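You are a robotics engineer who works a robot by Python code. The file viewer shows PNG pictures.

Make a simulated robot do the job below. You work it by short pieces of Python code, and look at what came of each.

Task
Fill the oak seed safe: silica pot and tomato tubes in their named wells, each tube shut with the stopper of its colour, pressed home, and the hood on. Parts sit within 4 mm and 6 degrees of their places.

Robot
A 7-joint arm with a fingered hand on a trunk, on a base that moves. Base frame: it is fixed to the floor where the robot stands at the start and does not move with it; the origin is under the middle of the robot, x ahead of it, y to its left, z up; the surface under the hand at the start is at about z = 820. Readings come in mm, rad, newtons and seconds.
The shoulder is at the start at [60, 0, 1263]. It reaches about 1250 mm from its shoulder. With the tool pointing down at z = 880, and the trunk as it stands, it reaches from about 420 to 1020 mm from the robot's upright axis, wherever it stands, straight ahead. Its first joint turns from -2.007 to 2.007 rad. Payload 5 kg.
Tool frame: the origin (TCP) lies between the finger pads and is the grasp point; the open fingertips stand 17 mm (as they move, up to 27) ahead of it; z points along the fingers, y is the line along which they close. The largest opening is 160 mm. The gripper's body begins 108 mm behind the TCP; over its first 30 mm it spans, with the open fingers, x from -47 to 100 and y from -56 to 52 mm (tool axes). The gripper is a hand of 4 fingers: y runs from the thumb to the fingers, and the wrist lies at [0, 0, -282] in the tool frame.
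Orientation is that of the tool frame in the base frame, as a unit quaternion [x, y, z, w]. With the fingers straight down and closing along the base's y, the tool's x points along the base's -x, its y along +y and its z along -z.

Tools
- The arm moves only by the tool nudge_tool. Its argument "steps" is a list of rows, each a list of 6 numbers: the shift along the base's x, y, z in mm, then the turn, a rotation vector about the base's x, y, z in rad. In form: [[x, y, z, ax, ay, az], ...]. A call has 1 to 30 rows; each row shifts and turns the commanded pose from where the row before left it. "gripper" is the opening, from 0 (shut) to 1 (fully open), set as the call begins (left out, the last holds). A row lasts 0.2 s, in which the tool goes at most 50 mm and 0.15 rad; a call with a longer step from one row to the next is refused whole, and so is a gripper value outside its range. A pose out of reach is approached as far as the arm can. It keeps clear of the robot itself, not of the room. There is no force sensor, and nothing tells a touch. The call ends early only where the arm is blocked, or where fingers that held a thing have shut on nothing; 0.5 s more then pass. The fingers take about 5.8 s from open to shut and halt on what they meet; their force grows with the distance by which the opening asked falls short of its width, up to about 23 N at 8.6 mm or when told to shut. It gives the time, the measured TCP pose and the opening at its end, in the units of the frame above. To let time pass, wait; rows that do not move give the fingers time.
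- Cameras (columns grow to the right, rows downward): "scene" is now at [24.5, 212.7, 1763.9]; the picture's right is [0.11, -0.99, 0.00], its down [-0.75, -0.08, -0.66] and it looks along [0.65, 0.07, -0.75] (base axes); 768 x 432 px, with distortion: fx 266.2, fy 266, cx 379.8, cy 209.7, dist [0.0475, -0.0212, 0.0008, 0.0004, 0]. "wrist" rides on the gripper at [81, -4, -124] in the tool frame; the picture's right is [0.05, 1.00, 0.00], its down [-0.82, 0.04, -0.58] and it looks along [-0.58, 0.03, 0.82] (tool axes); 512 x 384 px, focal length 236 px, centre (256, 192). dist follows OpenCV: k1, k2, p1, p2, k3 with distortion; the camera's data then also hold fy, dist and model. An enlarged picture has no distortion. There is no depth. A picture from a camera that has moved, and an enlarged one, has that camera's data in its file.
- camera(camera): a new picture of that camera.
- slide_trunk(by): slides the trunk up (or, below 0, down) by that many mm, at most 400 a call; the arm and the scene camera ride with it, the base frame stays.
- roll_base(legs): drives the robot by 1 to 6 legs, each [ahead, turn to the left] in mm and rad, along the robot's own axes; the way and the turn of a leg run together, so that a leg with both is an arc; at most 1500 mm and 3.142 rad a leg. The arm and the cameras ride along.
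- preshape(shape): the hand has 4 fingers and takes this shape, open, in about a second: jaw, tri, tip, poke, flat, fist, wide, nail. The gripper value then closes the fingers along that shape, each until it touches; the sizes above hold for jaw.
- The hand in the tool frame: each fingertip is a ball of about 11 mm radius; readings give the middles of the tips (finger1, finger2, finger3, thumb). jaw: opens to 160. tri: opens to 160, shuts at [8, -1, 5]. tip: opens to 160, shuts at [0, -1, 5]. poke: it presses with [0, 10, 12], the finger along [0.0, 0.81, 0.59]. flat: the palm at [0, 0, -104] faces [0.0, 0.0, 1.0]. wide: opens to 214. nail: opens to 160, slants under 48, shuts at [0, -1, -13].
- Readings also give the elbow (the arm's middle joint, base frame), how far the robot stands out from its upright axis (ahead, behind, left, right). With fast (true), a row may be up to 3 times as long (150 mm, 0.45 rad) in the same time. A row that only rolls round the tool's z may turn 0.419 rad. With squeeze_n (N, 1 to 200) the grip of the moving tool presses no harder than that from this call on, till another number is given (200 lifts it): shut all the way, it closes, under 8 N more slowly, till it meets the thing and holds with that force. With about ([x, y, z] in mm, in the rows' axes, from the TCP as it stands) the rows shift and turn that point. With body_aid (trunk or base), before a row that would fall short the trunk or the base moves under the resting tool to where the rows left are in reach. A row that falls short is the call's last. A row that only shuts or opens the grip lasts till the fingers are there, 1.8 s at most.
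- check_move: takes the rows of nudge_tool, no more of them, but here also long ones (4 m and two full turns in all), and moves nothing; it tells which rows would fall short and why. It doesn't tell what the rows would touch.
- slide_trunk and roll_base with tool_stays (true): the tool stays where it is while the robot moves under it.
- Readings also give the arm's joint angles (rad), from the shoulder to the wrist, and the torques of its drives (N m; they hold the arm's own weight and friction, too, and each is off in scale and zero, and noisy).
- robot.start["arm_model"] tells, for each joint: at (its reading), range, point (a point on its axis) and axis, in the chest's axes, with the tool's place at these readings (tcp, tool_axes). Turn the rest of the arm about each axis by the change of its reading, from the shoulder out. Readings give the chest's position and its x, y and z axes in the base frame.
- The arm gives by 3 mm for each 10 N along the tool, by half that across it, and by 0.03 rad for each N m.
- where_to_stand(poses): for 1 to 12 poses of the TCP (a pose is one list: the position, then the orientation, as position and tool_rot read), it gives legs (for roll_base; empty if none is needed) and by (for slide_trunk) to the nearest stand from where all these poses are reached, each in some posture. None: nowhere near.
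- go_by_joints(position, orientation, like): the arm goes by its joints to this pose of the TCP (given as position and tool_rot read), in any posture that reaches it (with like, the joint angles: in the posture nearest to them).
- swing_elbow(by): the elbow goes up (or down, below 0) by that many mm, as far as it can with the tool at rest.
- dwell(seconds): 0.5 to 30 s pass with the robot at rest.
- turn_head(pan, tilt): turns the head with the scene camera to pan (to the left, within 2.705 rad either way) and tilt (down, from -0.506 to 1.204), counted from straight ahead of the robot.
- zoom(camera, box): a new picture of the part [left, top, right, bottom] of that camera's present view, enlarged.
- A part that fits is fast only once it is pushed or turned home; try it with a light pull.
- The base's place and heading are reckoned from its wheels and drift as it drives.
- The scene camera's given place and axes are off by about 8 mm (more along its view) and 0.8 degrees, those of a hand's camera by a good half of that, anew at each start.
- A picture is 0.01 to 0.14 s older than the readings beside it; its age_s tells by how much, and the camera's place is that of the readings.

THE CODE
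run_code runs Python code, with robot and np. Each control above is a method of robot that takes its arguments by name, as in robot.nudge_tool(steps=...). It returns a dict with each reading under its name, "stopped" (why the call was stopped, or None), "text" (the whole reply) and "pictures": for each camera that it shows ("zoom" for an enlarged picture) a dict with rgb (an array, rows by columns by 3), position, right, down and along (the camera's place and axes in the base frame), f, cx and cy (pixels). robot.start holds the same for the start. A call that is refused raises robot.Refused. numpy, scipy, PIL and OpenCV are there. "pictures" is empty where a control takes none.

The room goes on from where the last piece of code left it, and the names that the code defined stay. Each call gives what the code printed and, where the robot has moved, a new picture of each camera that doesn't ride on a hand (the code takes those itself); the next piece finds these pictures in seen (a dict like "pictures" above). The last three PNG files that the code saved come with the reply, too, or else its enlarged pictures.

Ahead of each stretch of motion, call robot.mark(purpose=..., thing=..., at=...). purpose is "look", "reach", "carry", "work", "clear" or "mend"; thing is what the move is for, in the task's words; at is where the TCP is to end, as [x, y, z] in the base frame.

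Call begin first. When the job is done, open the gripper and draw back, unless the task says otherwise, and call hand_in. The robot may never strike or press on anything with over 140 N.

Request:
begin()

```text
The code runs in /workdir/runs/start0.
clock: 0.0
position: [451.2, 451.1, 1097.3]
tool_rot: [0.0, 1.0, 0.0, 0.0]
gripper_width: 160.1
shape: jaw
fingertips: [[30.1, 89.8, 7.3], [0.4, 90.2, 7.0], [-30.0, 89.3, 6.6], [-0.2, -91.9, 3.5]]
joint angles: [-0.581, 0.475, 0.344, 1.957, -0.229, 0.747, -0.513]
joint torques: [0.37, -32.7, 0.95, -14.02, 0.11, 0.13, 0.22]
elbow: [272.0, 156.7, 1687.7]
trunk travel left (down, up): [-618.0, 372.0]
robot x, y, heading: [1.5, -0.5, 0.001]
stands out: [515.0, 310.0, 555.0, 350.0]
chest position: [0.2, -0.5, 1263.6]
chest axes: [[1.0, 0.0, -0.0001], [0.0, 1.0, -0.0002], [0.0001, 0.0002, 1.0]]
head pan, tilt: [0.106, 0.855]
at 0 s; pictures: scene
```

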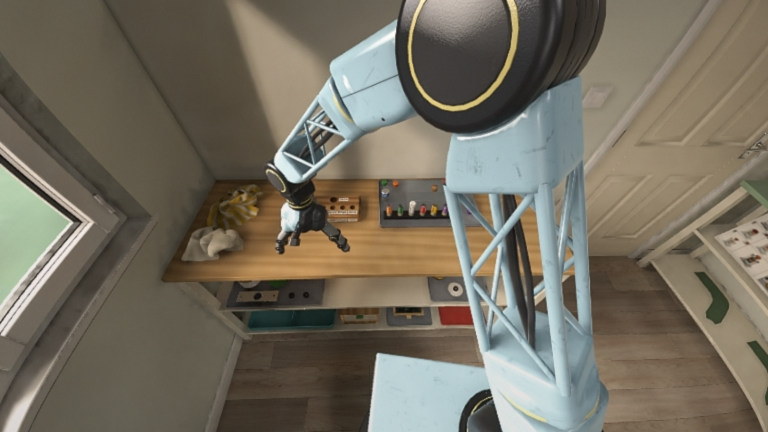

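```python
from PIL import Image
import json
print({k:v for k,v in robot.start.items() if k not in('pictures','text')})
def save(p,name):
    Image.fromarray(np.asarray(p['rgb']).astype(np.uint8)).save(name)
z1=robot.zoom(camera='scene',box=[300,160,480,260]); p=z1['pictures']['zoom']; print({k:v for k,v in p.items() if k!='rgb'}, p['rgb'].shape); save(p,'z1.png')
z2=robot.zoom(camera='scene',box=[370,170,470,235]); save(z2['pictures']['zoom'],'z2.png')
w=robot.camera(camera='wrist'); save(w['pictures']['wrist'],'w.png')
```

```text
{'stopped': None, 'clock': 0.0, 'position': [451.2, 451.1, 1097.3], 'tool_rot': [0.0, 1.0, 0.0, 0.0], 'gripper_width': 160.1, 'shape': 'jaw', 'fingertips': [[30.1, 89.8, 7.3], [0.4, 90.2, 7.0], [-30.0, 89.3, 6.6], [-0.2, -91.9, 3.5]], 'joint angles': [-0.581, 0.475, 0.344, 1.957, -0.229, 0.747, -0.513], 'joint torques': [0.37, -32.7, 0.95, -14.02, 0.11, 0.13, 0.22], 'elbow': [272.0, 156.7, 1687.7], 'trunk travel left (down, up)': [-618.0, 372.0], 'robot x, y, heading': [1.5, -0.5, 0.001], 'stands out': [515.0, 310.0, 555.0, 350.0], 'chest position': [0.2, -0.5, 1263.6], 'chest axes': [[1.0, 0.0, -0.0001], [0.0, 1.0, -0.0002], [0.0001, 0.0002, 1.0]], 'head pan, tilt': [0.106, 0.855], 'arm_model': {'at': [-0.58119, 0.47525, 0.34296, 1.95582, -0.22829, 0.74752, -0.51348], 'range': [[-1.95477, 1.95477], [-0.31416, 2.70526], [-2.56563, 2.56563], [0.03491, 2.56563], [-2.86234, 2.86234], [-2.00713, 2.00713], [-3.00197, 3.00197]], 'point': [[59.9, -0.3, -99.9], [59.9, -0.3, 0.1], [117.2, 37.3, 133.3], [273.1, 157.0, 425.4], [346.0, 266.4, 345.9], [450.6, 452.1, 116.2], [450.6, 452.1, 46.2]], 'axis': [[0.0001, 0.0002, -1.0], [-0.5491, 0.8358, 0.0002], [0.3823, 0.251, 0.8893], [-0.767, 0.6229, 0.154], [0.3339, 0.5924, -0.7332], [-0.8711, 0.4911, 0.0001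], [0.0001, 0.0003, -1.0]], 'slides': [False, False, False, False, False, False, False], 'tcp': [450.6, 452.2, -165.6], 'tool_axes': [[-1.0, -0.0001, -0.0001], [-0.0001, 1.0, 0.0003], [0.0001, 0.0003, -1.0]]}}
{'position': array([  24.5,  212.7, 1763.9]), 'right': array([ 1.065e-01, -9.943e-01,  2.000e-04]), 'down': array([-0.7502, -0.0805, -0.6563]), 'along': array([ 0.6526,  0.0697, -0.7545]), 'f': 1142.1, 'cx': 340.8, 'cy': 216.1, 'age_s': 0.018} (435, 768, 3)
at 0 s; pictures: z1.png, z2.png, w.png
```

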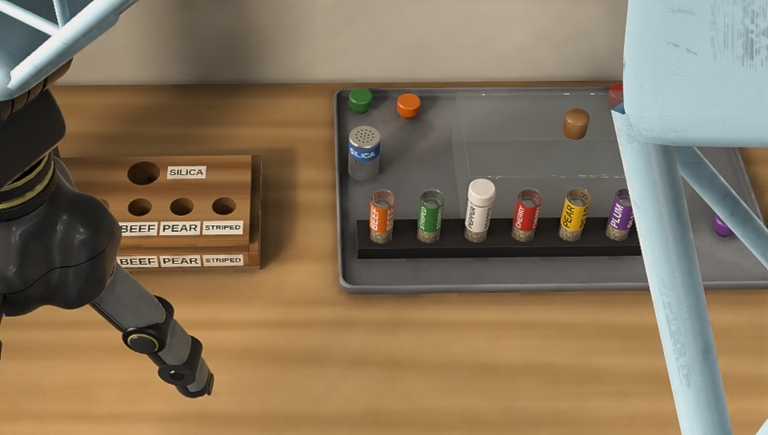

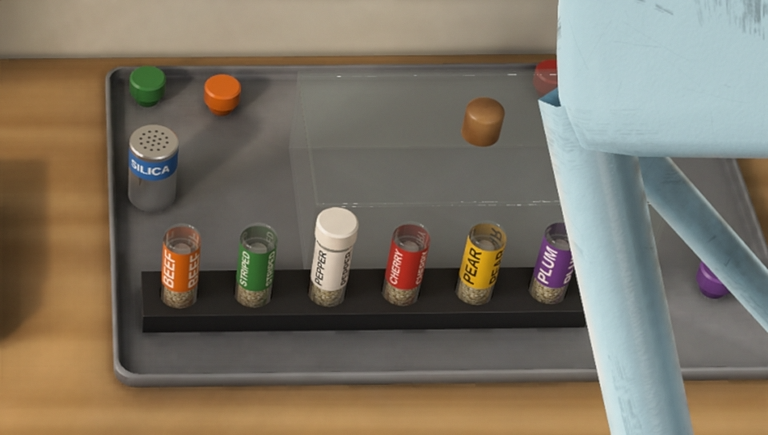

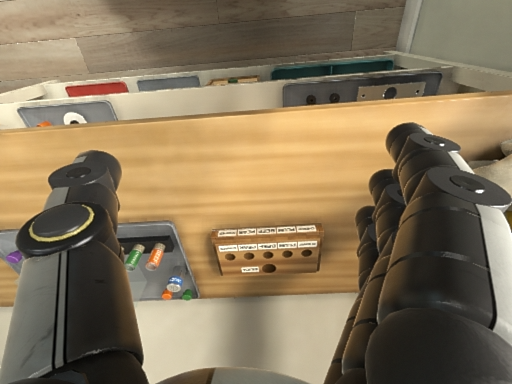

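```python
def info(p): return {k:(np.round(v,4).tolist() if hasattr(v,'shape') else v) for k,v in p.items() if k!='rgb'}
w0=w['pictures']['wrist']; print(info(w0))
wz=robot.zoom(camera='wrist',box=[200,205,340,295])['pictures']['zoom']; save(wz,'wz.png'); print(info(wz))
wz2=robot.zoom(camera='wrist',box=[90,205,230,310])['pictures']['zoom']; save(wz2,'wz2.png'); print(info(wz2))
z3=robot.zoom(camera='scene',box=[440,170,540,235])['pictures']['zoom']; save(z3,'z3.png')
s0=robot.start['pictures']['scene']; print(info(s0))
```

```text
{'position': [368.6, 447.5, 1222.3], 'right': [-0.051, 0.9987, -0.0], 'down': [0.816, 0.0416, 0.5765], 'along': [0.5759, 0.0294, -0.817], 'f': 236.2, 'cx': 256.0, 'cy': 192.0, 'age_s': 0.016}
{'position': [368.6, 447.5, 1222.3], 'right': [-0.051, 0.9987, -0.0], 'down': [0.816, 0.0416, 0.5765], 'along': [0.5759, 0.0294, -0.817], 'f': 863.7, 'cx': 204.8, 'cy': -20.1, 'age_s': 0.016}
{'position': [368.6, 447.5, 1222.3], 'right': [-0.051, 0.9987, -0.0], 'down': [0.816, 0.0416, 0.5765], 'along': [0.5759, 0.0294, -0.817], 'f': 863.7, 'cx': 607.1, 'cy': -47.5, 'age_s': 0.016}
{'position': [24.5, 212.7, 1763.9], 'right': [0.1065, -0.9943, 0.0002], 'down': [-0.7502, -0.0805, -0.6563], 'along': [0.6526, 0.0697, -0.7545], 'f': 266.2, 'cx': 379.8, 'cy': 209.7, 'fy': 266.0, 'dist': [0.0475, -0.0212, 0.0008, 0.0004, 0.0], 'model': 'radial', 'age_s': 0.018}
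at 0 s; pictures: wz.png, wz2.png, z3.png
```

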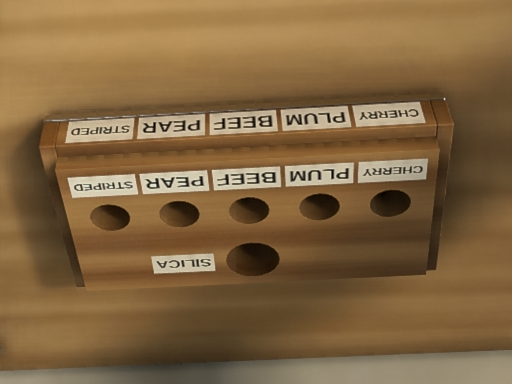

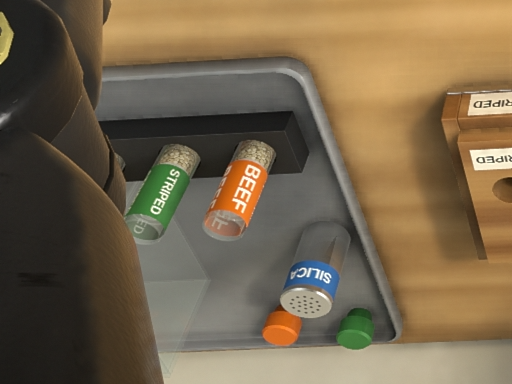

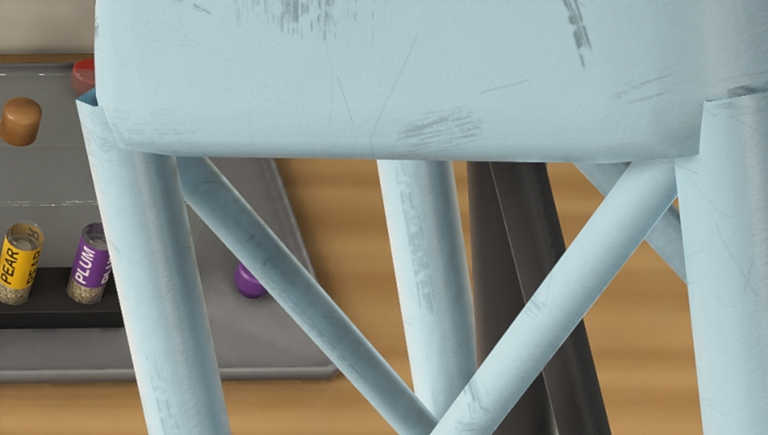

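```python
import cv2
from scipy.spatial.transform import Rotation as Rot
def ray(p,u,v):
    if 'dist' in p and p.get('dist') is not None:
        K=np.array([[p['f'],0,p['cx']],[0,p.get('fy',p['f']),p['cy']],[0,0,1]])
        x,y=cv2.undistortPoints(np.array([[[u,v]]],float),K,np.array(p['dist'],float))[0,0]
    else: x,y=(u-p['cx'])/p['f'],(v-p['cy'])/p['f']
    d=np.array(p['along'])+x*np.array(p['right'])+y*np.array(p['down'])
    return np.array(p['position'],float),d/np.linalg.norm(d)
def onz(p,u,v,z):
    o,d=ray(p,u,v); return o+d*(z-o[2])/d[2]
def tri(*obs):
    A=np.zeros((3,3));b=np.zeros(3);rs=[ray(*o) for o in obs]
    for o,d in rs:
        M=np.eye(3)-np.outer(d,d);A+=M;b+=M@o
    X=np.linalg.solve(A,b)
    return X.round(1),[round(float(np.linalg.norm(np.cross(X-o,d))),1) for o,d in rs]
def proj(p,X):
    d=np.array(X)-p['position']; z=d@p['along']
    return np.array([p['cx']+p['f']*(d@p['right'])/z,p['cy']+p['f']*(d@p['down'])/z])
Z1=z1['pictures']['zoom'];Z2=z2['pictures']['zoom']
print('silica well',tri((Z1,143.5,173),(wz,253,259)))
print('beef well',tri((Z1,139.5,207),(wz,249,210.5)))
print('pear well',tri((Z1,182,206.5),(wz,179,214)))
print('striped well',tri((Z1,224,206),(wz,110,217)))
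print('silica top',tri((Z2,153,139),(wz2,306,302)))
print('green st',tri((Z2,147,77),(wz2,355,336)))
print('orange st',tri((Z2,222,86),(wz2,281,333)))
print('beef top',tri((Z2,181,237),(wz2,224,226)))
print('striped top',tri((Z2,258,236),(wz2,143,229)))
print('tray corner',tri((Z2,122,379),(wz2,298,63)))
print('rack corner top front',tri((Z2,143,316),(wz2,284,131)))
print('rack corner bottom front',tri((Z2,143,332),(wz2,293,111)))
for n,uv in dict(pepper=(337,222),cherry=(411,236),pear=(487,236),plum=(562,235)).items(): print(n,onz(Z2,*uv,900))
```

```text
silica well (array([817.9, 503.1, 886.6]), [3.7, 3.7])
beef well (array([766.3, 495.7, 891.9]), [3.2, 3.2])
pear well (array([774.8, 454.5, 888.6]), [2.4, 2.4])
striped well (array([783.4, 413.3, 885.1]), [1.9, 1.9])
silica top (array([890.9, 278.7, 894.8]), [2.6, 2.6])
green st (array([989.3, 291.3, 859.9]), [3.3, 3.3])
orange st (array([986.2, 236.2, 860.2]), [2.3, 2.3])
beef top (array([788.1, 252.3, 912.8]), [1.0, 1.0])
striped top (array([797.3, 203.2, 909.6]), [0.9, 0.9])
tray corner (array([723. , 283.7, 845.1]), [0.1, 0.1])
rack corner top front (array([763.2, 274.1, 861.7]), [0.0, 0.0])
rack corner bottom front (array([764.2, 274. , 844.1]), [0.1, 0.1])
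pepper [825.00428207 152.54735808 900.        ]
cherry [817.74924027 104.23284697 900.        ]
pear [823.03822602  54.93783648 900.        ]
plum [829.14587335   6.24053253 900.        ]
at 0 s; pictures: none, as the robot has not moved
```

```python
import time
for n,uv in dict(fl=(163,279),fm=(380,274),fr=(570,273),bl=(217,181),bm=(370,179)).items(): print(n,onz(s0,*uv,820).round())
for z in (250,300,400): print('base corner',z,onz(s0,377,353,z).round(),onz(s0,483,367,z).round())
print('floor/wall right',onz(s0,600,256,0).round(),onz(s0,635,257,0).round(), 'shelf foot',onz(s0,247,339,0).round())
t=time.time()
a=robot.zoom(camera='scene',box=[255,185,375,260])['pictures']['zoom']; save(a,'a.png')
b=robot.zoom(camera='wrist',box=[0,210,100,300])['pictures']['zoom']; save(b,'b.png')
c=robot.zoom(camera='scene',box=[480,160,660,300])['pictures']['zoom']; save(c,'c.png')
print(time.time()-t)
q=Rot.from_matrix(np.array([[0,-1,0],[-1,0,0],[0,0,-1]]).T).as_quat().tolist(); print(q)
print(robot.where_to_stand(poses=[[1030,290,840]+q,[1060,-50,840]+q,[790,600,900]+q,[790,600,1050]+q,[900,-150,840]+q])['text'])
```

```text
fl [ 411. 1075.  820.]
fm [513. 264. 820.]
fr [ 599. -458.  820.]
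bl [ 946. 1148.  820.]
bm [1047.  373.  820.]
base corner 250 [371. 264. 250.] [ 369. -261.  250.]
base corner 300 [359. 262. 300.] [ 357. -245.  300.]
base corner 400 [337. 259. 400.] [ 335. -214.  400.]
floor/wall right [ 1271. -1310.     0.] [ 1290. -1561.     0.] shelf foot [ 425. 1070.    0.]
1.9465022087097168
[0.7071067811865475, -0.7071067811865475, 0.0, 0.0]
legs: [[0.0, 0.321], [237.2, 0.0], [0.0, -0.321]]
by: -100.0
at 0 s; pictures: scene, a.png, b.png, c.png
```

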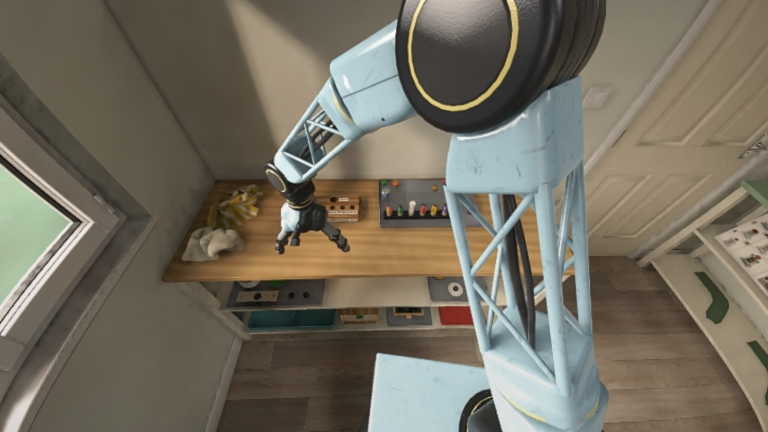

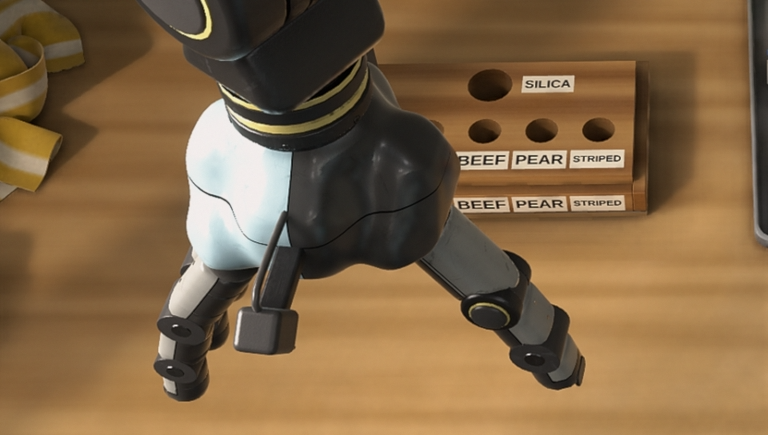

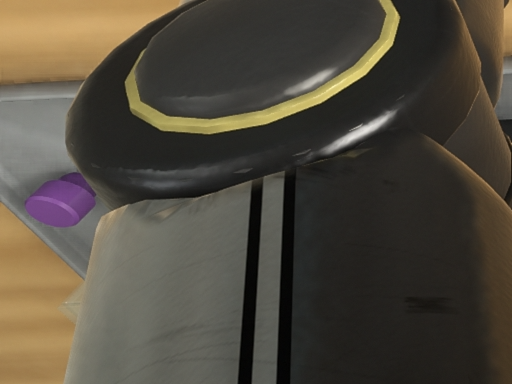

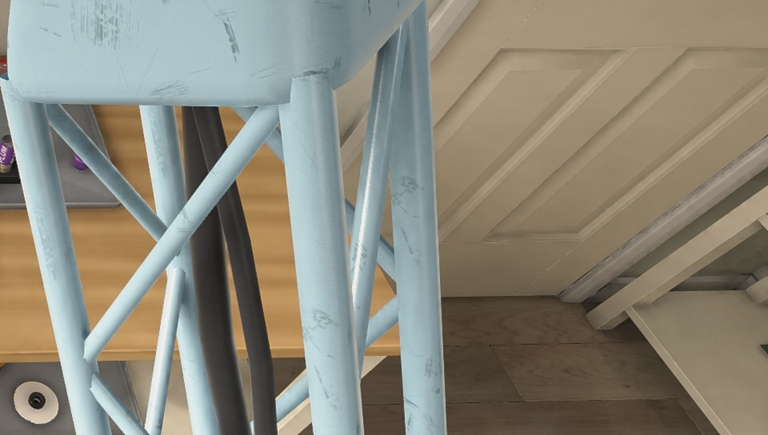

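```python
robot.mark(purpose='reach',thing='silica pot',at=[915,280,960])
r=robot.roll_base(legs=[[120,0.12]]); print(r['text'])
r=robot.preshape(shape='tip'); print(r['text'])
w=robot.camera(camera='wrist'); save(w['pictures']['wrist'],'w.png'); print(w['text'])
```

```text
clock: 1.3
position: [510.6, 511.6, 1097.3]
tool_rot: [-0.063, 0.998, 0.0, 0.0]
gripper_width: 160.1
shape: jaw
fingertips: [[30.9, 90.4, 5.8], [-0.2, 90.6, 5.8], [-29.5, 90.1, 5.5], [-0.2, -91.9, 3.5]]
joint angles: [-0.581, 0.476, 0.344, 1.955, -0.229, 0.747, -0.513]
joint torques: [0.31, -31.38, 1.61, -13.46, 0.02, 0.11, 0.2]
elbow: [372.7, 196.3, 1684.4]
trunk travel left (down, up): [-618.0, 372.0]
robot x, y, heading: [119.8, 7.2, 0.113]
stands out: [514.0, 310.0, 555.0, 350.0]
chest position: [119.2, 5.6, 1262.6]
chest axes: [[0.9925, 0.1226, 0.0006], [-0.1226, 0.9925, 0.0], [-0.0006, -0.0001, 1.0]]
head pan, tilt: [0.106, 0.855]
clock: 2.2
position: [511.9, 511.0, 1097.6]
tool_rot: [-0.062, 0.998, 0.0, 0.0]
gripper_width: 160.1
shape: tip
fingertips: [[29.9, 120.7, -11.9], [-0.2, 90.6, 5.8], [-30.2, 121.0, -12.1], [-0.5, -93.7, 3.4]]
joint angles: [-0.581, 0.476, 0.342, 1.957, -0.229, 0.747, -0.513]
joint torques: [0.72, -32.35, 1.55, -13.62, 0.11, 0.12, 0.03]
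elbow: [372.7, 196.3, 1684.4]
trunk travel left (down, up): [-618.0, 372.0]
robot x, y, heading: [119.6, 7.2, 0.113]
stands out: [515.0, 310.0, 589.0, 350.0]
chest position: [119.2, 6.7, 1263.9]
chest axes: [[0.9925, 0.1219, -0.0001], [-0.1219, 0.9925, -0.0003], [0.0001, 0.0003, 1.0]]
head pan, tilt: [0.106, 0.855]
taken
at 2 s; pictures: scene, w.png
```

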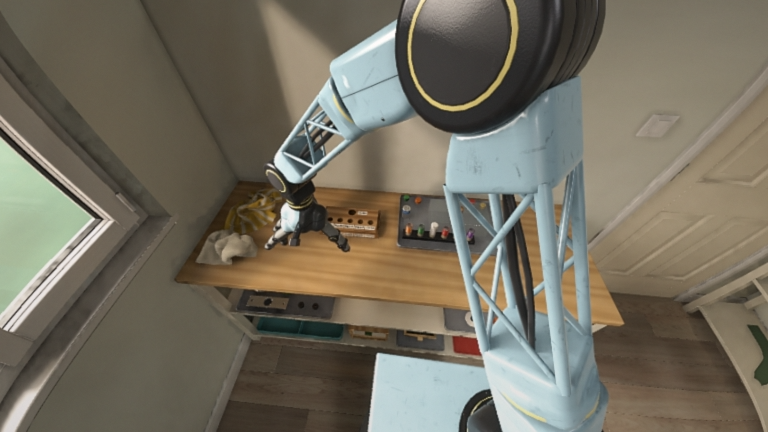

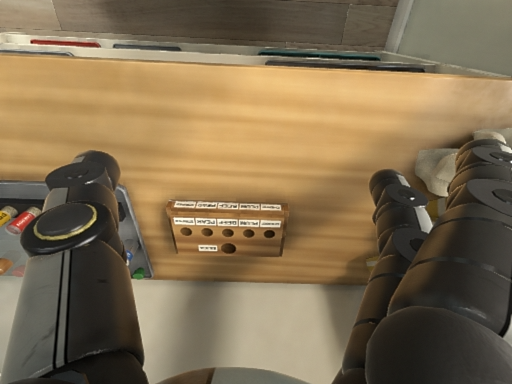

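```python
import pickle
V={}
last=r
def zoom(cam,box,name,show=True):
    rr=robot.zoom(camera=cam,box=[float(b) for b in box]); p=rr['pictures']['zoom']; p['cam']=cam; p['state']={k:v for k,v in last.items() if k not in('pictures','text')}
    V[name]=p
    if show: save(p,name+'.png')
    return p
def snap(cam,name,show=True):
    p=robot.camera(camera=cam)['pictures'][cam]; p['cam']=cam; p['state']={k:v for k,v in last.items() if k not in('pictures','text')}
    V[name]=p
    if show: save(p,name+'.png')
    return p
print(info(zoom('scene',[385,185,513,257],'s1tray')))
print(info(zoom('scene',[275,188,403,260],'s1safe')))
print(info(zoom('wrist',[162,180,294,279],'w1safe')))
zoom('wrist',[0,180,132,279],'w1tray',False);
```

```text
{'position': [118.2, 221.0, 1763.9], 'right': [0.2269, -0.9739, 0.0003], 'down': [-0.7348, -0.1714, -0.6563], 'along': [0.6392, 0.1487, -0.7545], 'f': 1610.3, 'cx': -30.4, 'cy': 149.3, 'age_s': 0.016, 'cam': 'scene', 'state': {'stopped': None, 'clock': 2.2, 'position': [511.9, 511.0, 1097.6], 'tool_rot': [-0.062, 0.998, 0.0, 0.0], 'gripper_width': 160.1, 'shape': 'tip', 'fingertips': [[29.9, 120.7, -11.9], [-0.2, 90.6, 5.8], [-30.2, 121.0, -12.1], [-0.5, -93.7, 3.4]], 'joint angles': [-0.581, 0.476, 0.342, 1.957, -0.229, 0.747, -0.513], 'joint torques': [0.72, -32.35, 1.55, -13.62, 0.11, 0.12, 0.03], 'elbow': [372.7, 196.3, 1684.4], 'trunk travel left (down, up)': [-618.0, 372.0], 'robot x, y, heading': [119.6, 7.2, 0.113], 'stands out': [515.0, 310.0, 589.0, 350.0], 'chest position': [119.2, 6.7, 1263.9], 'chest axes': [[0.9925, 0.1219, -0.0001], [-0.1219, 0.9925, -0.0003], [0.0001, 0.0003, 1.0]], 'head pan, tilt': [0.106, 0.855]}}
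{'position': [118.2, 221.0, 1763.9], 'right': [0.2269, -0.9739, 0.0003], 'down': [-0.7348, -0.1714, -0.6563], 'along': [0.6392, 0.1487, -0.7545], 'f': 1605.5, 'cx': 628.1, 'cy': 131.6, 'age_s': 0.016, 'cam': 'scene', 'state': {'stopped': None, 'clock': 2.2, 'position': [511.9, 511.0, 1097.6], 'tool_rot': [-0.062, 0.998, 0.0, 0.0], 'gripper_width': 160.1, 'shape': 'tip', 'fingertips': [[29.9, 120.7, -11.9], [-0.2, 90.6, 5.8], [-30.2, 121.0, -12.1], [-0.5, -93.7, 3.4]], 'joint angles': [-0.581, 0.476, 0.342, 1.957, -0.229, 0.747, -0.513], 'joint torques': [0.72, -32.35, 1.55, -13.62, 0.11, 0.12, 0.03], 'elbow': [372.7, 196.3, 1684.4], 'trunk travel left (down, up)': [-618.0, 372.0], 'robot x, y, heading': [119.6, 7.2, 0.113], 'stands out': [515.0, 310.0, 589.0, 350.0], 'chest position': [119.2, 6.7, 1263.9], 'chest axes': [[0.9925, 0.1219, -0.0001], [-0.1219, 0.9925, -0.0003], [0.0001, 0.0003, 1.0]], 'head pan, tilt': [0.106, 0.855]}}
{'position': [432.7, 497.1, 1221.9], 'right': [-0.1726, 0.985, 0.0006], 'down': [0.8042, 0.1405, 0.5776], 'along': [0.5688, 0.1002, -0.8163], 'f': 916.0, 'cx': 364.6, 'cy': 46.5, 'age_s': 0.014, 'cam': 'wrist', 'state': {'stopped': None, 'clock': 2.2, 'position': [511.9, 511.0, 1097.6], 'tool_rot': [-0.062, 0.998, 0.0, 0.0], 'gripper_width': 160.1, 'shape': 'tip', 'fingertips': [[29.9, 120.7, -11.9], [-0.2, 90.6, 5.8], [-30.2, 121.0, -12.1], [-0.5, -93.7, 3.4]], 'joint angles': [-0.581, 0.476, 0.342, 1.957, -0.229, 0.747, -0.513], 'joint torques': [0.72, -32.35, 1.55, -13.62, 0.11, 0.12, 0.03], 'elbow': [372.7, 196.3, 1684.4], 'trunk travel left (down, up)': [-618.0, 372.0], 'robot x, y, heading': [119.6, 7.2, 0.113], 'stands out': [515.0, 310.0, 589.0, 350.0], 'chest position': [119.2, 6.7, 1263.9], 'chest axes': [[0.9925, 0.1219, -0.0001],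 [-0.1219, 0.9925, -0.0003], [0.0001, 0.0003, 1.0]], 'head pan, tilt': [0.106, 0.855]}}
at 2 s; pictures: s1tray.png, s1safe.png, w1safe.png
```

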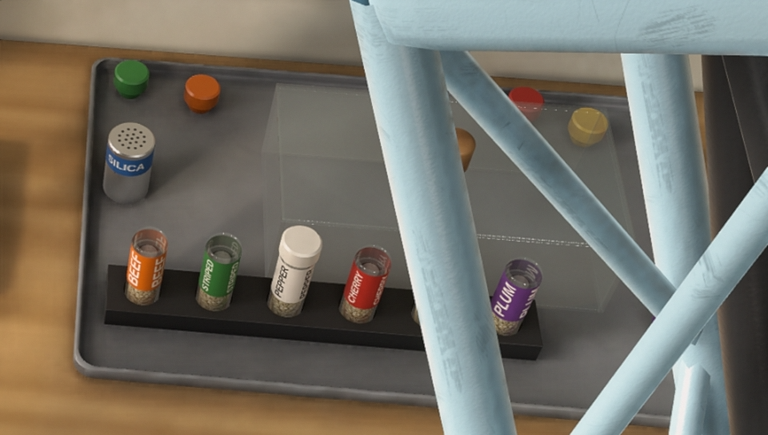

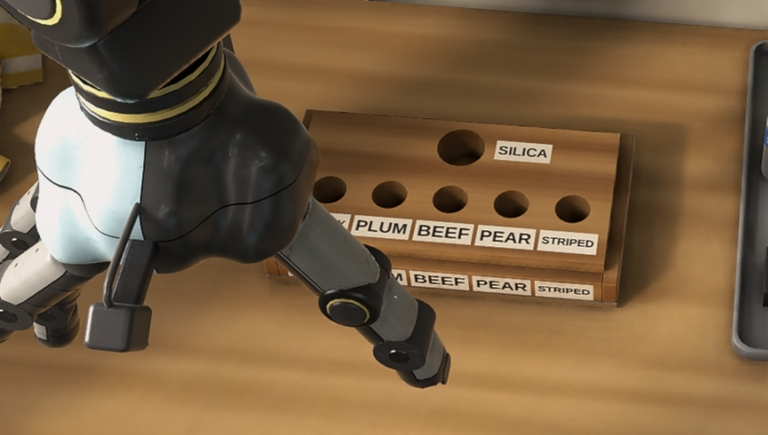

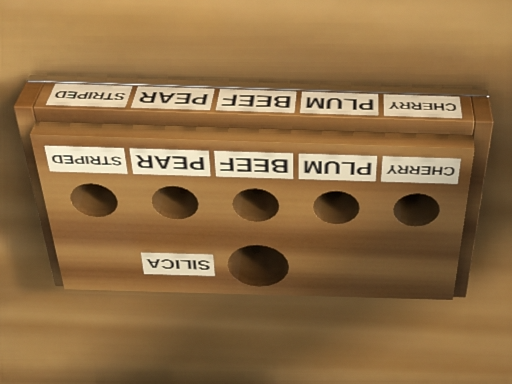

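```python
def info(p): return {k:(np.round(v,4).tolist() if hasattr(v,'shape') else v) for k,v in p.items() if k not in('rgb','state')}
from scipy.optimize import least_squares
for n,p,cam in [('Z1',Z1,'scene'),('Z2',Z2,'scene'),('wz',wz,'wrist'),('wz2',wz2,'wrist'),('a0',a,'scene'),('z3',z3,'scene'),('b0',b,'wrist')]:
    p['cam']=cam;p['pre']=True;V[n]=p
OBS=[]
def ob(view,sig=1.0,**kw):
    for k,uv in kw.items():
        OBS[:]=[o for o in OBS if not(o[0]==view and o[1]==k)]
        OBS.append((view,k,np.array(uv,float),sig))
ob('a0',wS=(490,85),wB=(484.5,131),wPe=(541.5,130.5),wSt=(598.5,130),blkBR=(636,61))
ob('wz',wS=(253,259),wB=(249,210.5),wPe=(179,214),wSt=(110,217),wPl=(319.5,206.5),wC=(390,203),blkBR=(86,291),blkBL=(426,274))
ob('s1safe',wS=(461,147.5),wB=(450,199),wPe=(511,204),wSt=(572.5,209),wPl=(389,194.5),wC=(328.5,189.5),blkBR=(620,133),blkBL=(312,110))
ob('w1safe',wS=(258.5,265.5),wB=(255.5,205),wPe=(175,202.5),wSt=(94,200.3),wPl=(336,207.5),wC=(416.5,210),blkBR=(64,289),blkBL=(452.5,300))
ob('Z2',sil=(153,139),sG=(147,77),sO=(222,86),tB=(181,237),tSt=(258,236),tC=(411,236),tPe=(487,236),pep=(337,222),rkFL=(143,316),rkFLb=(143,332),rkBL=(141,271))
ob('wz2',sil=(306,302),sG=(355,336),sO=(281,333),tB=(224,226),tSt=(143,229),rkFL=(284,131),rkFLb=(293,111),rkBL=(302,173))
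ob('s1tray',sil=(131,138),sG=(131,72),sO=(202,87),tB=(149,242),tSt=(223,247),tC=(372,260),tPl=(523,273),pep=(301,241),rkFL=(105,311),rkFLb=(105,324),rkBL=(108,266))
def pkey(p): return (p['cam'],)+tuple(np.round(p['position'],1))+tuple(np.round(p['along'],4))
CAL={'wrist':np.zeros(7),'scene':np.zeros(7),'pre':np.zeros(3),'pose':{}}
def corr(p,cal=None):
    cal=cal or CAL
    R=np.array([p['right'],p['down'],p['along']],float).T; o=np.array(p['position'],float)
    m=cal[p['cam']]
    o=o+R@m[:3]; R=R@Rot.from_rotvec(m[3:6]).as_matrix()
    e=cal['pose'].get(pkey(p))
    if e is not None: o=o+e[:3]; R=Rot.from_rotvec(e[3:]).as_matrix()@R
    if p.get('pre'):
        Q=Rot.from_rotvec([0,0,cal['pre'][2]]).as_matrix(); o=Q@o+np.array([cal['pre'][0],cal['pre'][1],0]); R=Q@R
    q=dict(p); q.update(position=o,right=R[:,0],down=R[:,1],along=R[:,2],f=p['f']*(1+m[6]))
    if 'fy' in p: q['fy']=p['fy']*(1+m[6])
    return q
PT={}
def BA(extra=None,verbose=True):
    names=sorted({o[1] for o in OBS}); names=[n for n in names if len({pkey(V[o[0]]) for o in OBS if o[1]==n})>1]
    obs=[o for o in OBS if o[1] in names]
    views=sorted({o[0] for o in obs}); keys=sorted({pkey(V[v]) for v in views})
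    X0=[PT[n] if n in PT else tri(*[(V[o[0]],*o[2]) for o in obs if o[1]==n])[0] for n in names]
    sw=np.array([3,3,4,.006,.006,.006,.003]);ss=np.array([6,6,10,.011,.011,.011,.003]);sp=np.array([3,3,.006]);se=np.array([.4,.4,.4,.001,.001,.001])
    nk=len(keys);n0=17+6*nk
    def unpack(x):
        cal={'wrist':x[:7]*sw,'scene':x[7:14]*ss,'pre':x[14:17]*sp,'pose':{k:x[17+6*i:23+6*i]*se for i,k in enumerate(keys)}}
        return cal,dict(zip(names,x[n0:].reshape(-1,3)))
    def res(x):
        cal,P=unpack(x); C={v:corr(V[v],cal) for v in views}
        rr=[(proj(C[o[0]],P[o[1]])-o[2])/o[3] for o in obs]+[x[:n0]]
        if extra: rr.append(np.array(extra(P),float))
        return np.concatenate(rr)
    s=least_squares(res,np.r_[np.zeros(n0),np.ravel(X0)],loss='soft_l1',f_scale=2.0)
    cal,P=unpack(s.x);CAL.update(cal);PT.update(P)
    sd=np.sqrt(np.diag(np.linalg.inv(s.jac.T@s.jac)))
    if verbose:
        print('wrist',cal['wrist'].round(4),(sd[:7]*sw).round(4));print('scene',cal['scene'].round(4),(sd[7:14]*ss).round(4));print('pre',cal['pre'].round(4))
        for i,n in enumerate(names): print(n,P[n].round(1),'nt',NT(P[n]).round(1),sd[n0+3*i:n0+3*i+3].round(1))
        rr=s.fun[:2*len(obs)].reshape(-1,2); print('rms',np.sqrt((rr**2).mean()),[(o[0],o[1],r_.round(1).tolist()) for o,r_ in zip(obs,rr) if np.abs(r_).max()>2.5])
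TH=0.122
def NT(X): return Rot.from_rotvec([0,0,-TH]).apply(np.array(X,float))
def W(X): return Rot.from_rotvec([0,0,TH]).apply(np.array(X,float))
np.set_printoptions(suppress=True,linewidth=160)
def ex(P): return [(P[k][2]-P['wB'][2])/0.1 for k in('wS','wPe','wSt','wPl','wC','blkBR','blkBL')]+[(P[k][2]-P['tB'][2])/0.2 for k in('tSt','tC')]+[(P['sG'][2]-P['sO'][2])/.2,(P['rkFL'][2]-P['rkBL'][2])/.2,(P['rkFLb'][2]-824)/8]+list((P['rkFL']-P['rkFLb'])[:2]/.2)
BA(ex)
```

```text
wrist [ 0.2814 -0.9051 -0.543  -0.0002  0.0027  0.0005 -0.0003] [2.8787 2.8494 3.5688 0.0048 0.0049 0.005  0.0029]
scene [ 1.382  -3.4914  2.633  -0.0002  0.0073  0.0029  0.0004] [5.1408 4.7427 8.4355 0.005  0.0054 0.0054 0.0029]
pre [-0.23    0.8116  0.0021]
blkBL [861.7 628.6 857.1] nt [931.7 519.  857.1] [7.3 4.7 5.8]
blkBR [891.3 396.5 857.1] nt [933.  285.1 857.1] [7.6 4.4 5.8]
pep [823.8 146.  904.4] nt [835.5  44.6 904.4] [12.2  5.7 13.1]
rkBL [823.3 273.6 840.4] nt [850.5 171.3 840.4] [6.9 4.8 5.7]
rkFL [784.  268.5 840.4] nt [810.9 171.1 840.4] [6.4 4.8 5.7]
rkFLb [784.  268.5 823.3] nt [810.9 171.1 823.3] [6.4 4.8 5.9]
sG [1015.5  287.   841.1] nt [1042.9  161.3  841.1] [9.5 5.3 6.5]
sO [1012.3  230.   841.1] nt [1032.8  105.1  841.1] [9.5 5.7 6.5]
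sil [914.3 273.9 876.9] nt [940.8 160.6 876.9] [7.9 5.  5.8]
tB [807.4 246.2 895.7] nt [831.4 146.1 895.7] [6.5 4.8 5.3]
tC [825.   96.9 895.7] nt [830.6  -4.2 895.7] [7.1 6.1 5.3]
tSt [813.8 196.6 895.7] nt [831.6  96.1 895.7] [6.7 5.2 5.3]
wB [802.2 502.2 857.1] nt [857.4 400.8 857.1] [6.5 4.  5.8]
wC [790.8 590.9 857.1] nt [856.8 490.3 857.1] [6.4 4.3 5.8]
wPe [807.7 458.  857.1] nt [857.5 356.3 857.1] [6.6 4.  5.8]
wPl [796.4 546.6 857.1] nt [856.9 445.6 857.1] [6.5 4.1 5.8]
wS [851.2 508.9 857.1] nt [906.8 401.5 857.1] [7.1 4.2 5.8]
wSt [813.2 413.8 857.1] nt [857.6 311.8 857.1] [6.7 4.1 5.8]
rms 0.3813473559678623 []
at 2 s; pictures: none, as the robot has not moved
```

```python
C=lambda n:corr(V[n])
def oz(n,u,v,z): return NT(onz(C(n),u,v,z)).round(1)
for z in (905,915,925):
    print(z,'hood top',[oz('s1tray',*uv,z).tolist() for uv in[(277,84),(281,220),(604,108),(634,248)]])
print('hood bottom',[oz('s1tray',*uv,823).tolist() for uv in[(263,152),(265,277),(600,310)]])
print('Z2 hood top',[oz('Z2',*uv,915).tolist() for uv in[(299,72),(316,204)]],'bottom',[oz('Z2',*uv,823).tolist() for uv in[(289,147),(303,268)]])
print('red',oz('s1tray',526,98,841),'yellow',oz('s1tray',588,121,841),'purple',oz('z3',252,272,841),oz('b0',56,207,841))
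print('knob',[oz('Z2',486,111,z) for z in(930,940,950)])
print('table back',oz('s1tray',10,41,820),oz('s1tray',350,65,820),oz('s1tray',620,88,820))
print('silica dia',oz('s1tray',108,138,877),oz('s1tray',155,140,877))
print('tube dia',oz('s1tray',131,242,896),oz('s1tray',167,243,896))
print('stopper dia',oz('s1tray',184,90,838),oz('s1tray',220,92,838))
print('well dia',oz('w1safe',232.5,205,857),oz('w1safe',278.5,205,857),oz('w1safe',228,265,857),oz('w1safe',289,266,857))
print('block front',oz('w1safe',31,133,857),oz('w1safe',474,146,857))
p=zoom('scene',[424,192,504,237],'s1hood')
im=p['rgb'].astype(float); g=np.clip((im-70)*3.2,0,255).astype(np.uint8); Image.fromarray(g).resize((1536,870),Image.BICUBIC).save('e.png')
```

```text
905 hood top [[980.0, 57.3, 905.0], [851.8, 57.8, 905.0], [980.5, -178.1, 905.0], [852.1, -178.1, 905.0]]
915 hood top [[970.4, 59.0, 915.0], [843.7, 59.5, 915.0], [970.8, -173.7, 915.0], [843.9, -173.6, 915.0]]
925 hood top [[960.7, 60.7, 925.0], [835.5, 61.2, 925.0], [961.2, -169.2, 925.0], [835.7, -169.2, 925.0]]
hood bottom [[985.3, 55.9, 823.0], [864.5, 56.8, 823.0], [859.7, -180.8, 823.0]]
Z2 hood top [[967.6, 58.7, 915.0], [842.0, 58.6, 915.0]] bottom [[985.4, 57.1, 823.0], [866.5, 57.3, 823.0]]
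red [1047.  -147.4  841. ] yellow [1027.3 -192.1  841. ] purple [ 842.7 -221.2  841. ] [ 845.5 -225.   841. ]
knob [array([911.2, -60.9, 930. ]), array([900.9, -57.7, 940. ]), array([890.7, -54.5, 950. ])]
table back [1088.6  261.1  820. ] [1089.9  -17.   820. ] [1086.5 -232.2  820. ]
silica dia [939.2 177.6 877. ] [940.9 143.2 877. ]
tube dia [829.4 158.5 896. ] [831. 134. 896.]
stopper dia [1030.7  119.   838. ] [1031.5   90.8  838. ]
well dia [857.9 388.  857. ] [856.7 413.5 857. ] [907.3 383.9 857. ] [906.4 419.6 857. ]
block front [810.5 284.6 857. ] [808.  516.8 857. ]
at 2 s; pictures: s1hood.png, e.png
```

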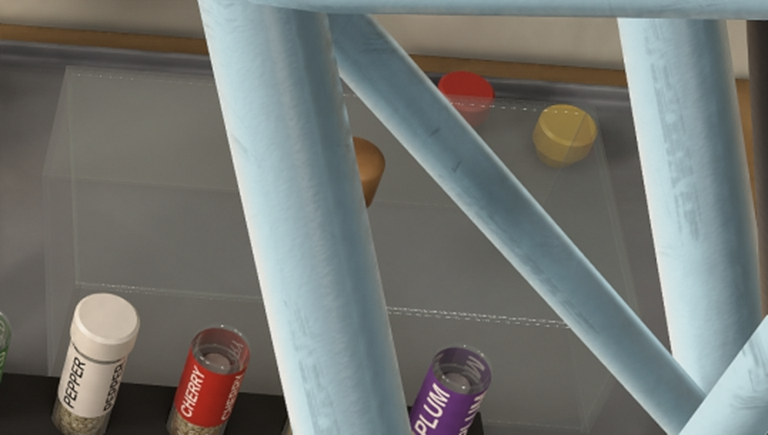

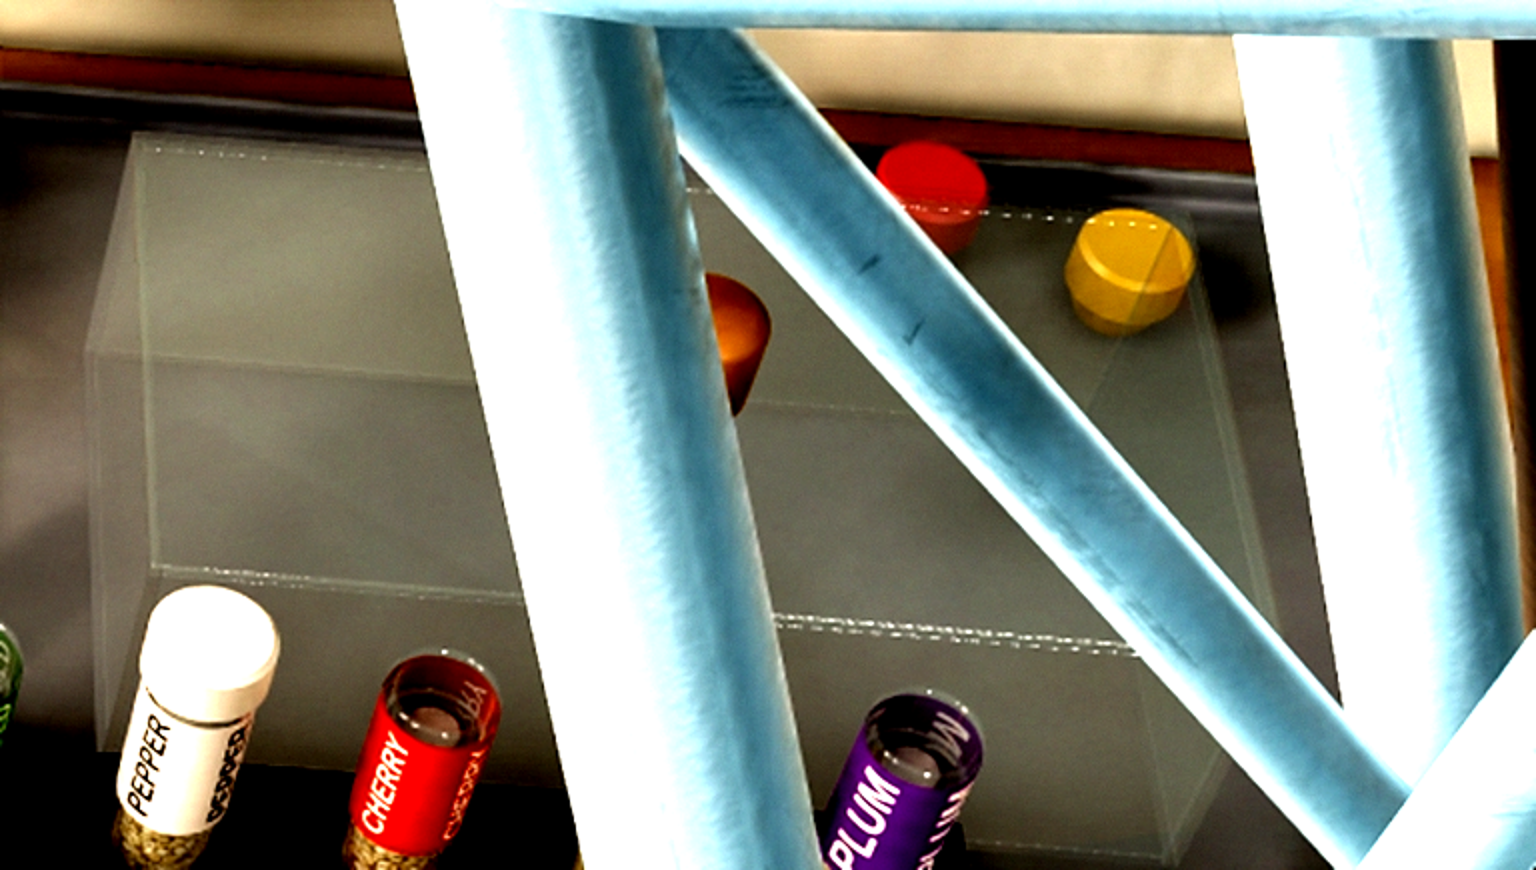

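```python
R0=Rot.from_matrix(np.diag([-1.,1,-1]))
def ORI(yaw,tilt=0,roll=0): # deg; tilt>0: fingers point ahead (toward tool -x)
    return Rot.from_rotvec([0,0,TH+np.radians(yaw)])*Rot.from_rotvec([np.radians(roll),0,0])*Rot.from_rotvec([0,-np.radians(tilt),0])*R0
CMD={'p':np.array([511.4,510.8,1097.7]),'R':ORI(0)}
LOG=[]
def plan(way,ori=None,v=40,wmax=0.12,rc=40,ow=(0,1),vend=None,minrows=1):
    P=[CMD['p']]+[W(x) for x in way]; pts=[P[0]]
    for i in range(1,len(P)-1):
        a_,b_,c_=P[i-1],P[i],P[i+1]; la,lc=np.linalg.norm(a_-b_),np.linalg.norm(c_-b_)
        rci=rc[i-1] if isinstance(rc,(list,tuple)) else rc
        s_=b_+(a_-b_)/la*min(rci,la*.5); e_=b_+(c_-b_)/lc*min(rci,lc*.5)
        for u in np.linspace(0,1,12): pts.append((1-u)**2*s_+2*u*(1-u)*b_+u*u*e_)
    pts.append(P[-1]); pts=np.array(pts); S=np.r_[0,np.cumsum(np.linalg.norm(np.diff(pts,axis=0),axis=1))]; L=S[-1]
    Ra=CMD['R']; dR=((ori if ori is not None else Ra)*Ra.inv()).as_rotvec()
    for n in range(minrows,31):
        k=np.arange(n)+.5; wt=np.minimum(1,np.minimum(k+.3,n-k+.1)/2.6); u=np.r_[0,np.cumsum(wt)]/wt.sum()
        X=np.array([np.interp(u*L,S,pts[:,j]) for j in range(3)]).T if L>1e-6 else np.tile(P[0],(n+1,1))
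        f=np.clip((u-ow[0])/(ow[1]-ow[0]),0,1)
        rows=np.c_[np.diff(X,axis=0),np.outer(np.diff(f),dR)]
        if np.linalg.norm(rows[:,:3],axis=1).max()<=v and np.linalg.norm(rows[:,3:],axis=1).max()<=wmax: break
    return rows
def send(rows,grip=None,quiet=False,**kw):
    global last
    rows=np.array(rows,float)
    if grip is not None: kw['gripper']=float(grip)/160
    r=robot.nudge_tool(steps=rows.tolist(),**kw); last=r
    for q_ in rows: CMD['p']=CMD['p']+q_[:3]; CMD['R']=Rot.from_rotvec(q_[3:])*CMD['R']
    r['cmd']=(CMD['p'].copy(),CMD['R'].as_quat()); LOG.append({k:v for k,v in r.items() if k!='pictures'})
    if not quiet or r['stopped']: rep(len(rows))
    if r['stopped']: print(r['text']); raise RuntimeError('stopped')
    return r
def rep(n=0):
    r=last; e=(Rot.from_quat(r['tool_rot'])*CMD['R'].inv()).as_rotvec()
    print('t',r['clock'],'rows',n,'nt',NT(r['position']).round(1),'err',NT(np.array(r['position'])-CMD['p']).round(1),NT(e).round(3),'grip',r['gripper_width'],r['fingertips'][1],r['fingertips'][3],'tq',r['joint torques'])
def go(way,ori=None,grip=None,sq=None,**kw):
    k={} if sq is None else {'squeeze_n':sq}
    return send(plan(way,ori,**kw),grip,**k)
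def mark(purpose,thing,at): robot.mark(purpose=purpose,thing=thing,at=W(at).round(1).tolist())
mark('reach','silica pot',[941,161,872])
rows=plan([[790,300,1010]],v=22); print(robot.check_move(steps=rows.tolist())['text'])
send(rows,grip=54); print(last['text'])
snap('wrist','w2');
```

```text
every row is in reach
fingertips at the last pose, as now bent (base frame): [[703.0, 511.0, 1022.0], [737.0, 484.0, 1004.0], [763.0, 518.0, 1022.0], [759.0, 302.0, 1006.0]]
t 5.6 rows 15 nt [ 791.1  300.2 1009.2] err [ 1.1  0.2 -0.8] [0.    0.002 0.002] grip 54.4 [0.2, 37.2, 6.0] [0.0, -39.4, 4.1] tq [-0.41, -40.39, 2.83, -12.38, -0.08, 0.1, 0.09]
clock: 5.6
position: [748.7, 394.2, 1009.2]
tool_rot: [-0.062, 0.998, 0.0, -0.001]
gripper_width: 54.4
shape: tip
fingertips: [[30.0, 123.9, -14.8], [0.2, 37.2, 6.0], [-30.0, 123.8, -14.1], [0.0, -39.4, 4.1]]
joint angles: [-0.257, 0.721, 0.286, 1.744, -0.284, 0.719, -0.88]
joint torques: [-0.41, -40.39, 2.83, -12.38, -0.08, 0.1, 0.09]
elbow: [511.3, 158.3, 1610.4]
joints allow a turn about the tool's z of: [4.887, -2.618]
trunk travel left (down, up): [-618.0, 372.0]
robot x, y, heading: [119.6, 7.2, 0.113]
stands out: [741.0, 310.0, 447.0, 350.0]
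chest position: [119.2, 6.6, 1263.9]
chest axes: [[0.9925, 0.122, -0.0001], [-0.122, 0.9925, -0.0002], [0.0001, 0.0002, 1.0]]
head pan, tilt: [0.106, 0.855]
at 6 s; pictures: scene, w2.png
```

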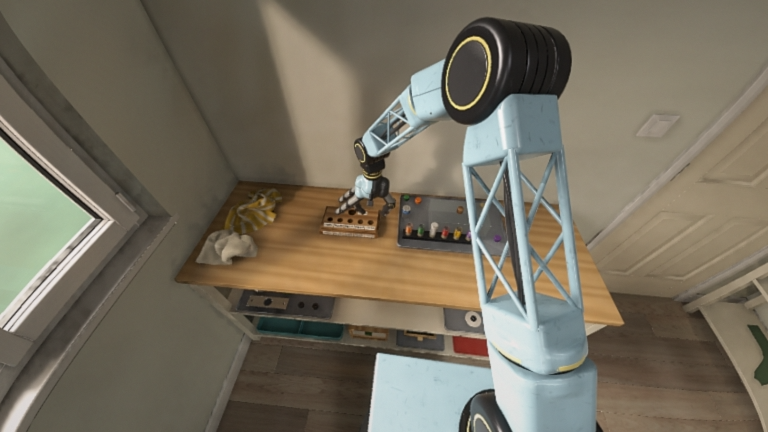

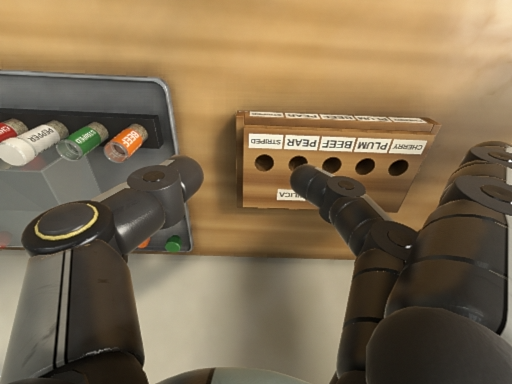

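```python
def mosaic(name,box,s=4,cam='wrist',show=True):
    l,t,r_,b=box; Wd,Hd=int((r_-l)*s),int((b-t)*s); f=236.2*s; cx=(256-l)*s; cy=(192-t)*s
    out=np.zeros((Hd,Wd,3));wt=np.zeros((Hd,Wd)); tw,th=512/s,384/s
    xs=np.linspace(l,r_-tw,max(1,int(np.ceil((r_-l-tw)/(tw*.92)))+1)); ys=np.linspace(t,b-th,max(1,int(np.ceil((b-t-th)/(th*.92)))+1))
    for y in ys:
        for x in xs:
            p=robot.zoom(camera=cam,box=[float(x),float(y),float(x+tw),float(y+th)])['pictures']['zoom']
            k=f/p['f']; M=np.array([[k,0,cx-k*p['cx']],[0,k,cy-k*p['cy']]])
            h,w_=p['rgb'].shape[:2]; m=np.outer(np.minimum(np.arange(h),np.arange(h)[::-1])+.01,np.minimum(np.arange(w_),np.arange(w_)[::-1])+.01)
            out+=cv2.warpAffine(p['rgb']*m[...,None],M,(Wd,Hd)); wt+=cv2.warpAffine(m,M,(Wd,Hd))
    q=dict(p); q.update(rgb=(out/np.maximum(wt,1e-9)[...,None]).astype(np.uint8),f=f,cx=cx,cy=cy,cam=cam,state={k:v for k,v in last.items() if k not in('pictures','text')})
    V[name]=q
    if show: save(q,name+'.png')
    return q
t=time.time()
print(info(mosaic('w2m',[0,60,450,270],4)),time.time()-t)
zoom('scene',[300,160,428,240],'s2hand'); zoom('scene',[390,185,518,257],'s2tray');
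```

```text
{'position': [667.0, 379.7, 1134.2], 'right': [-0.1736, 0.9848, -0.0001], 'down': [0.8056, 0.142, 0.5753], 'along': [0.5666, 0.0997, -0.8179], 'f': 944.8, 'cx': 1024, 'cy': 528, 'age_s': 0.044, 'cam': 'wrist'} 5.038036823272705
at 6 s; pictures: w2m.png, s2hand.png, s2tray.png
```

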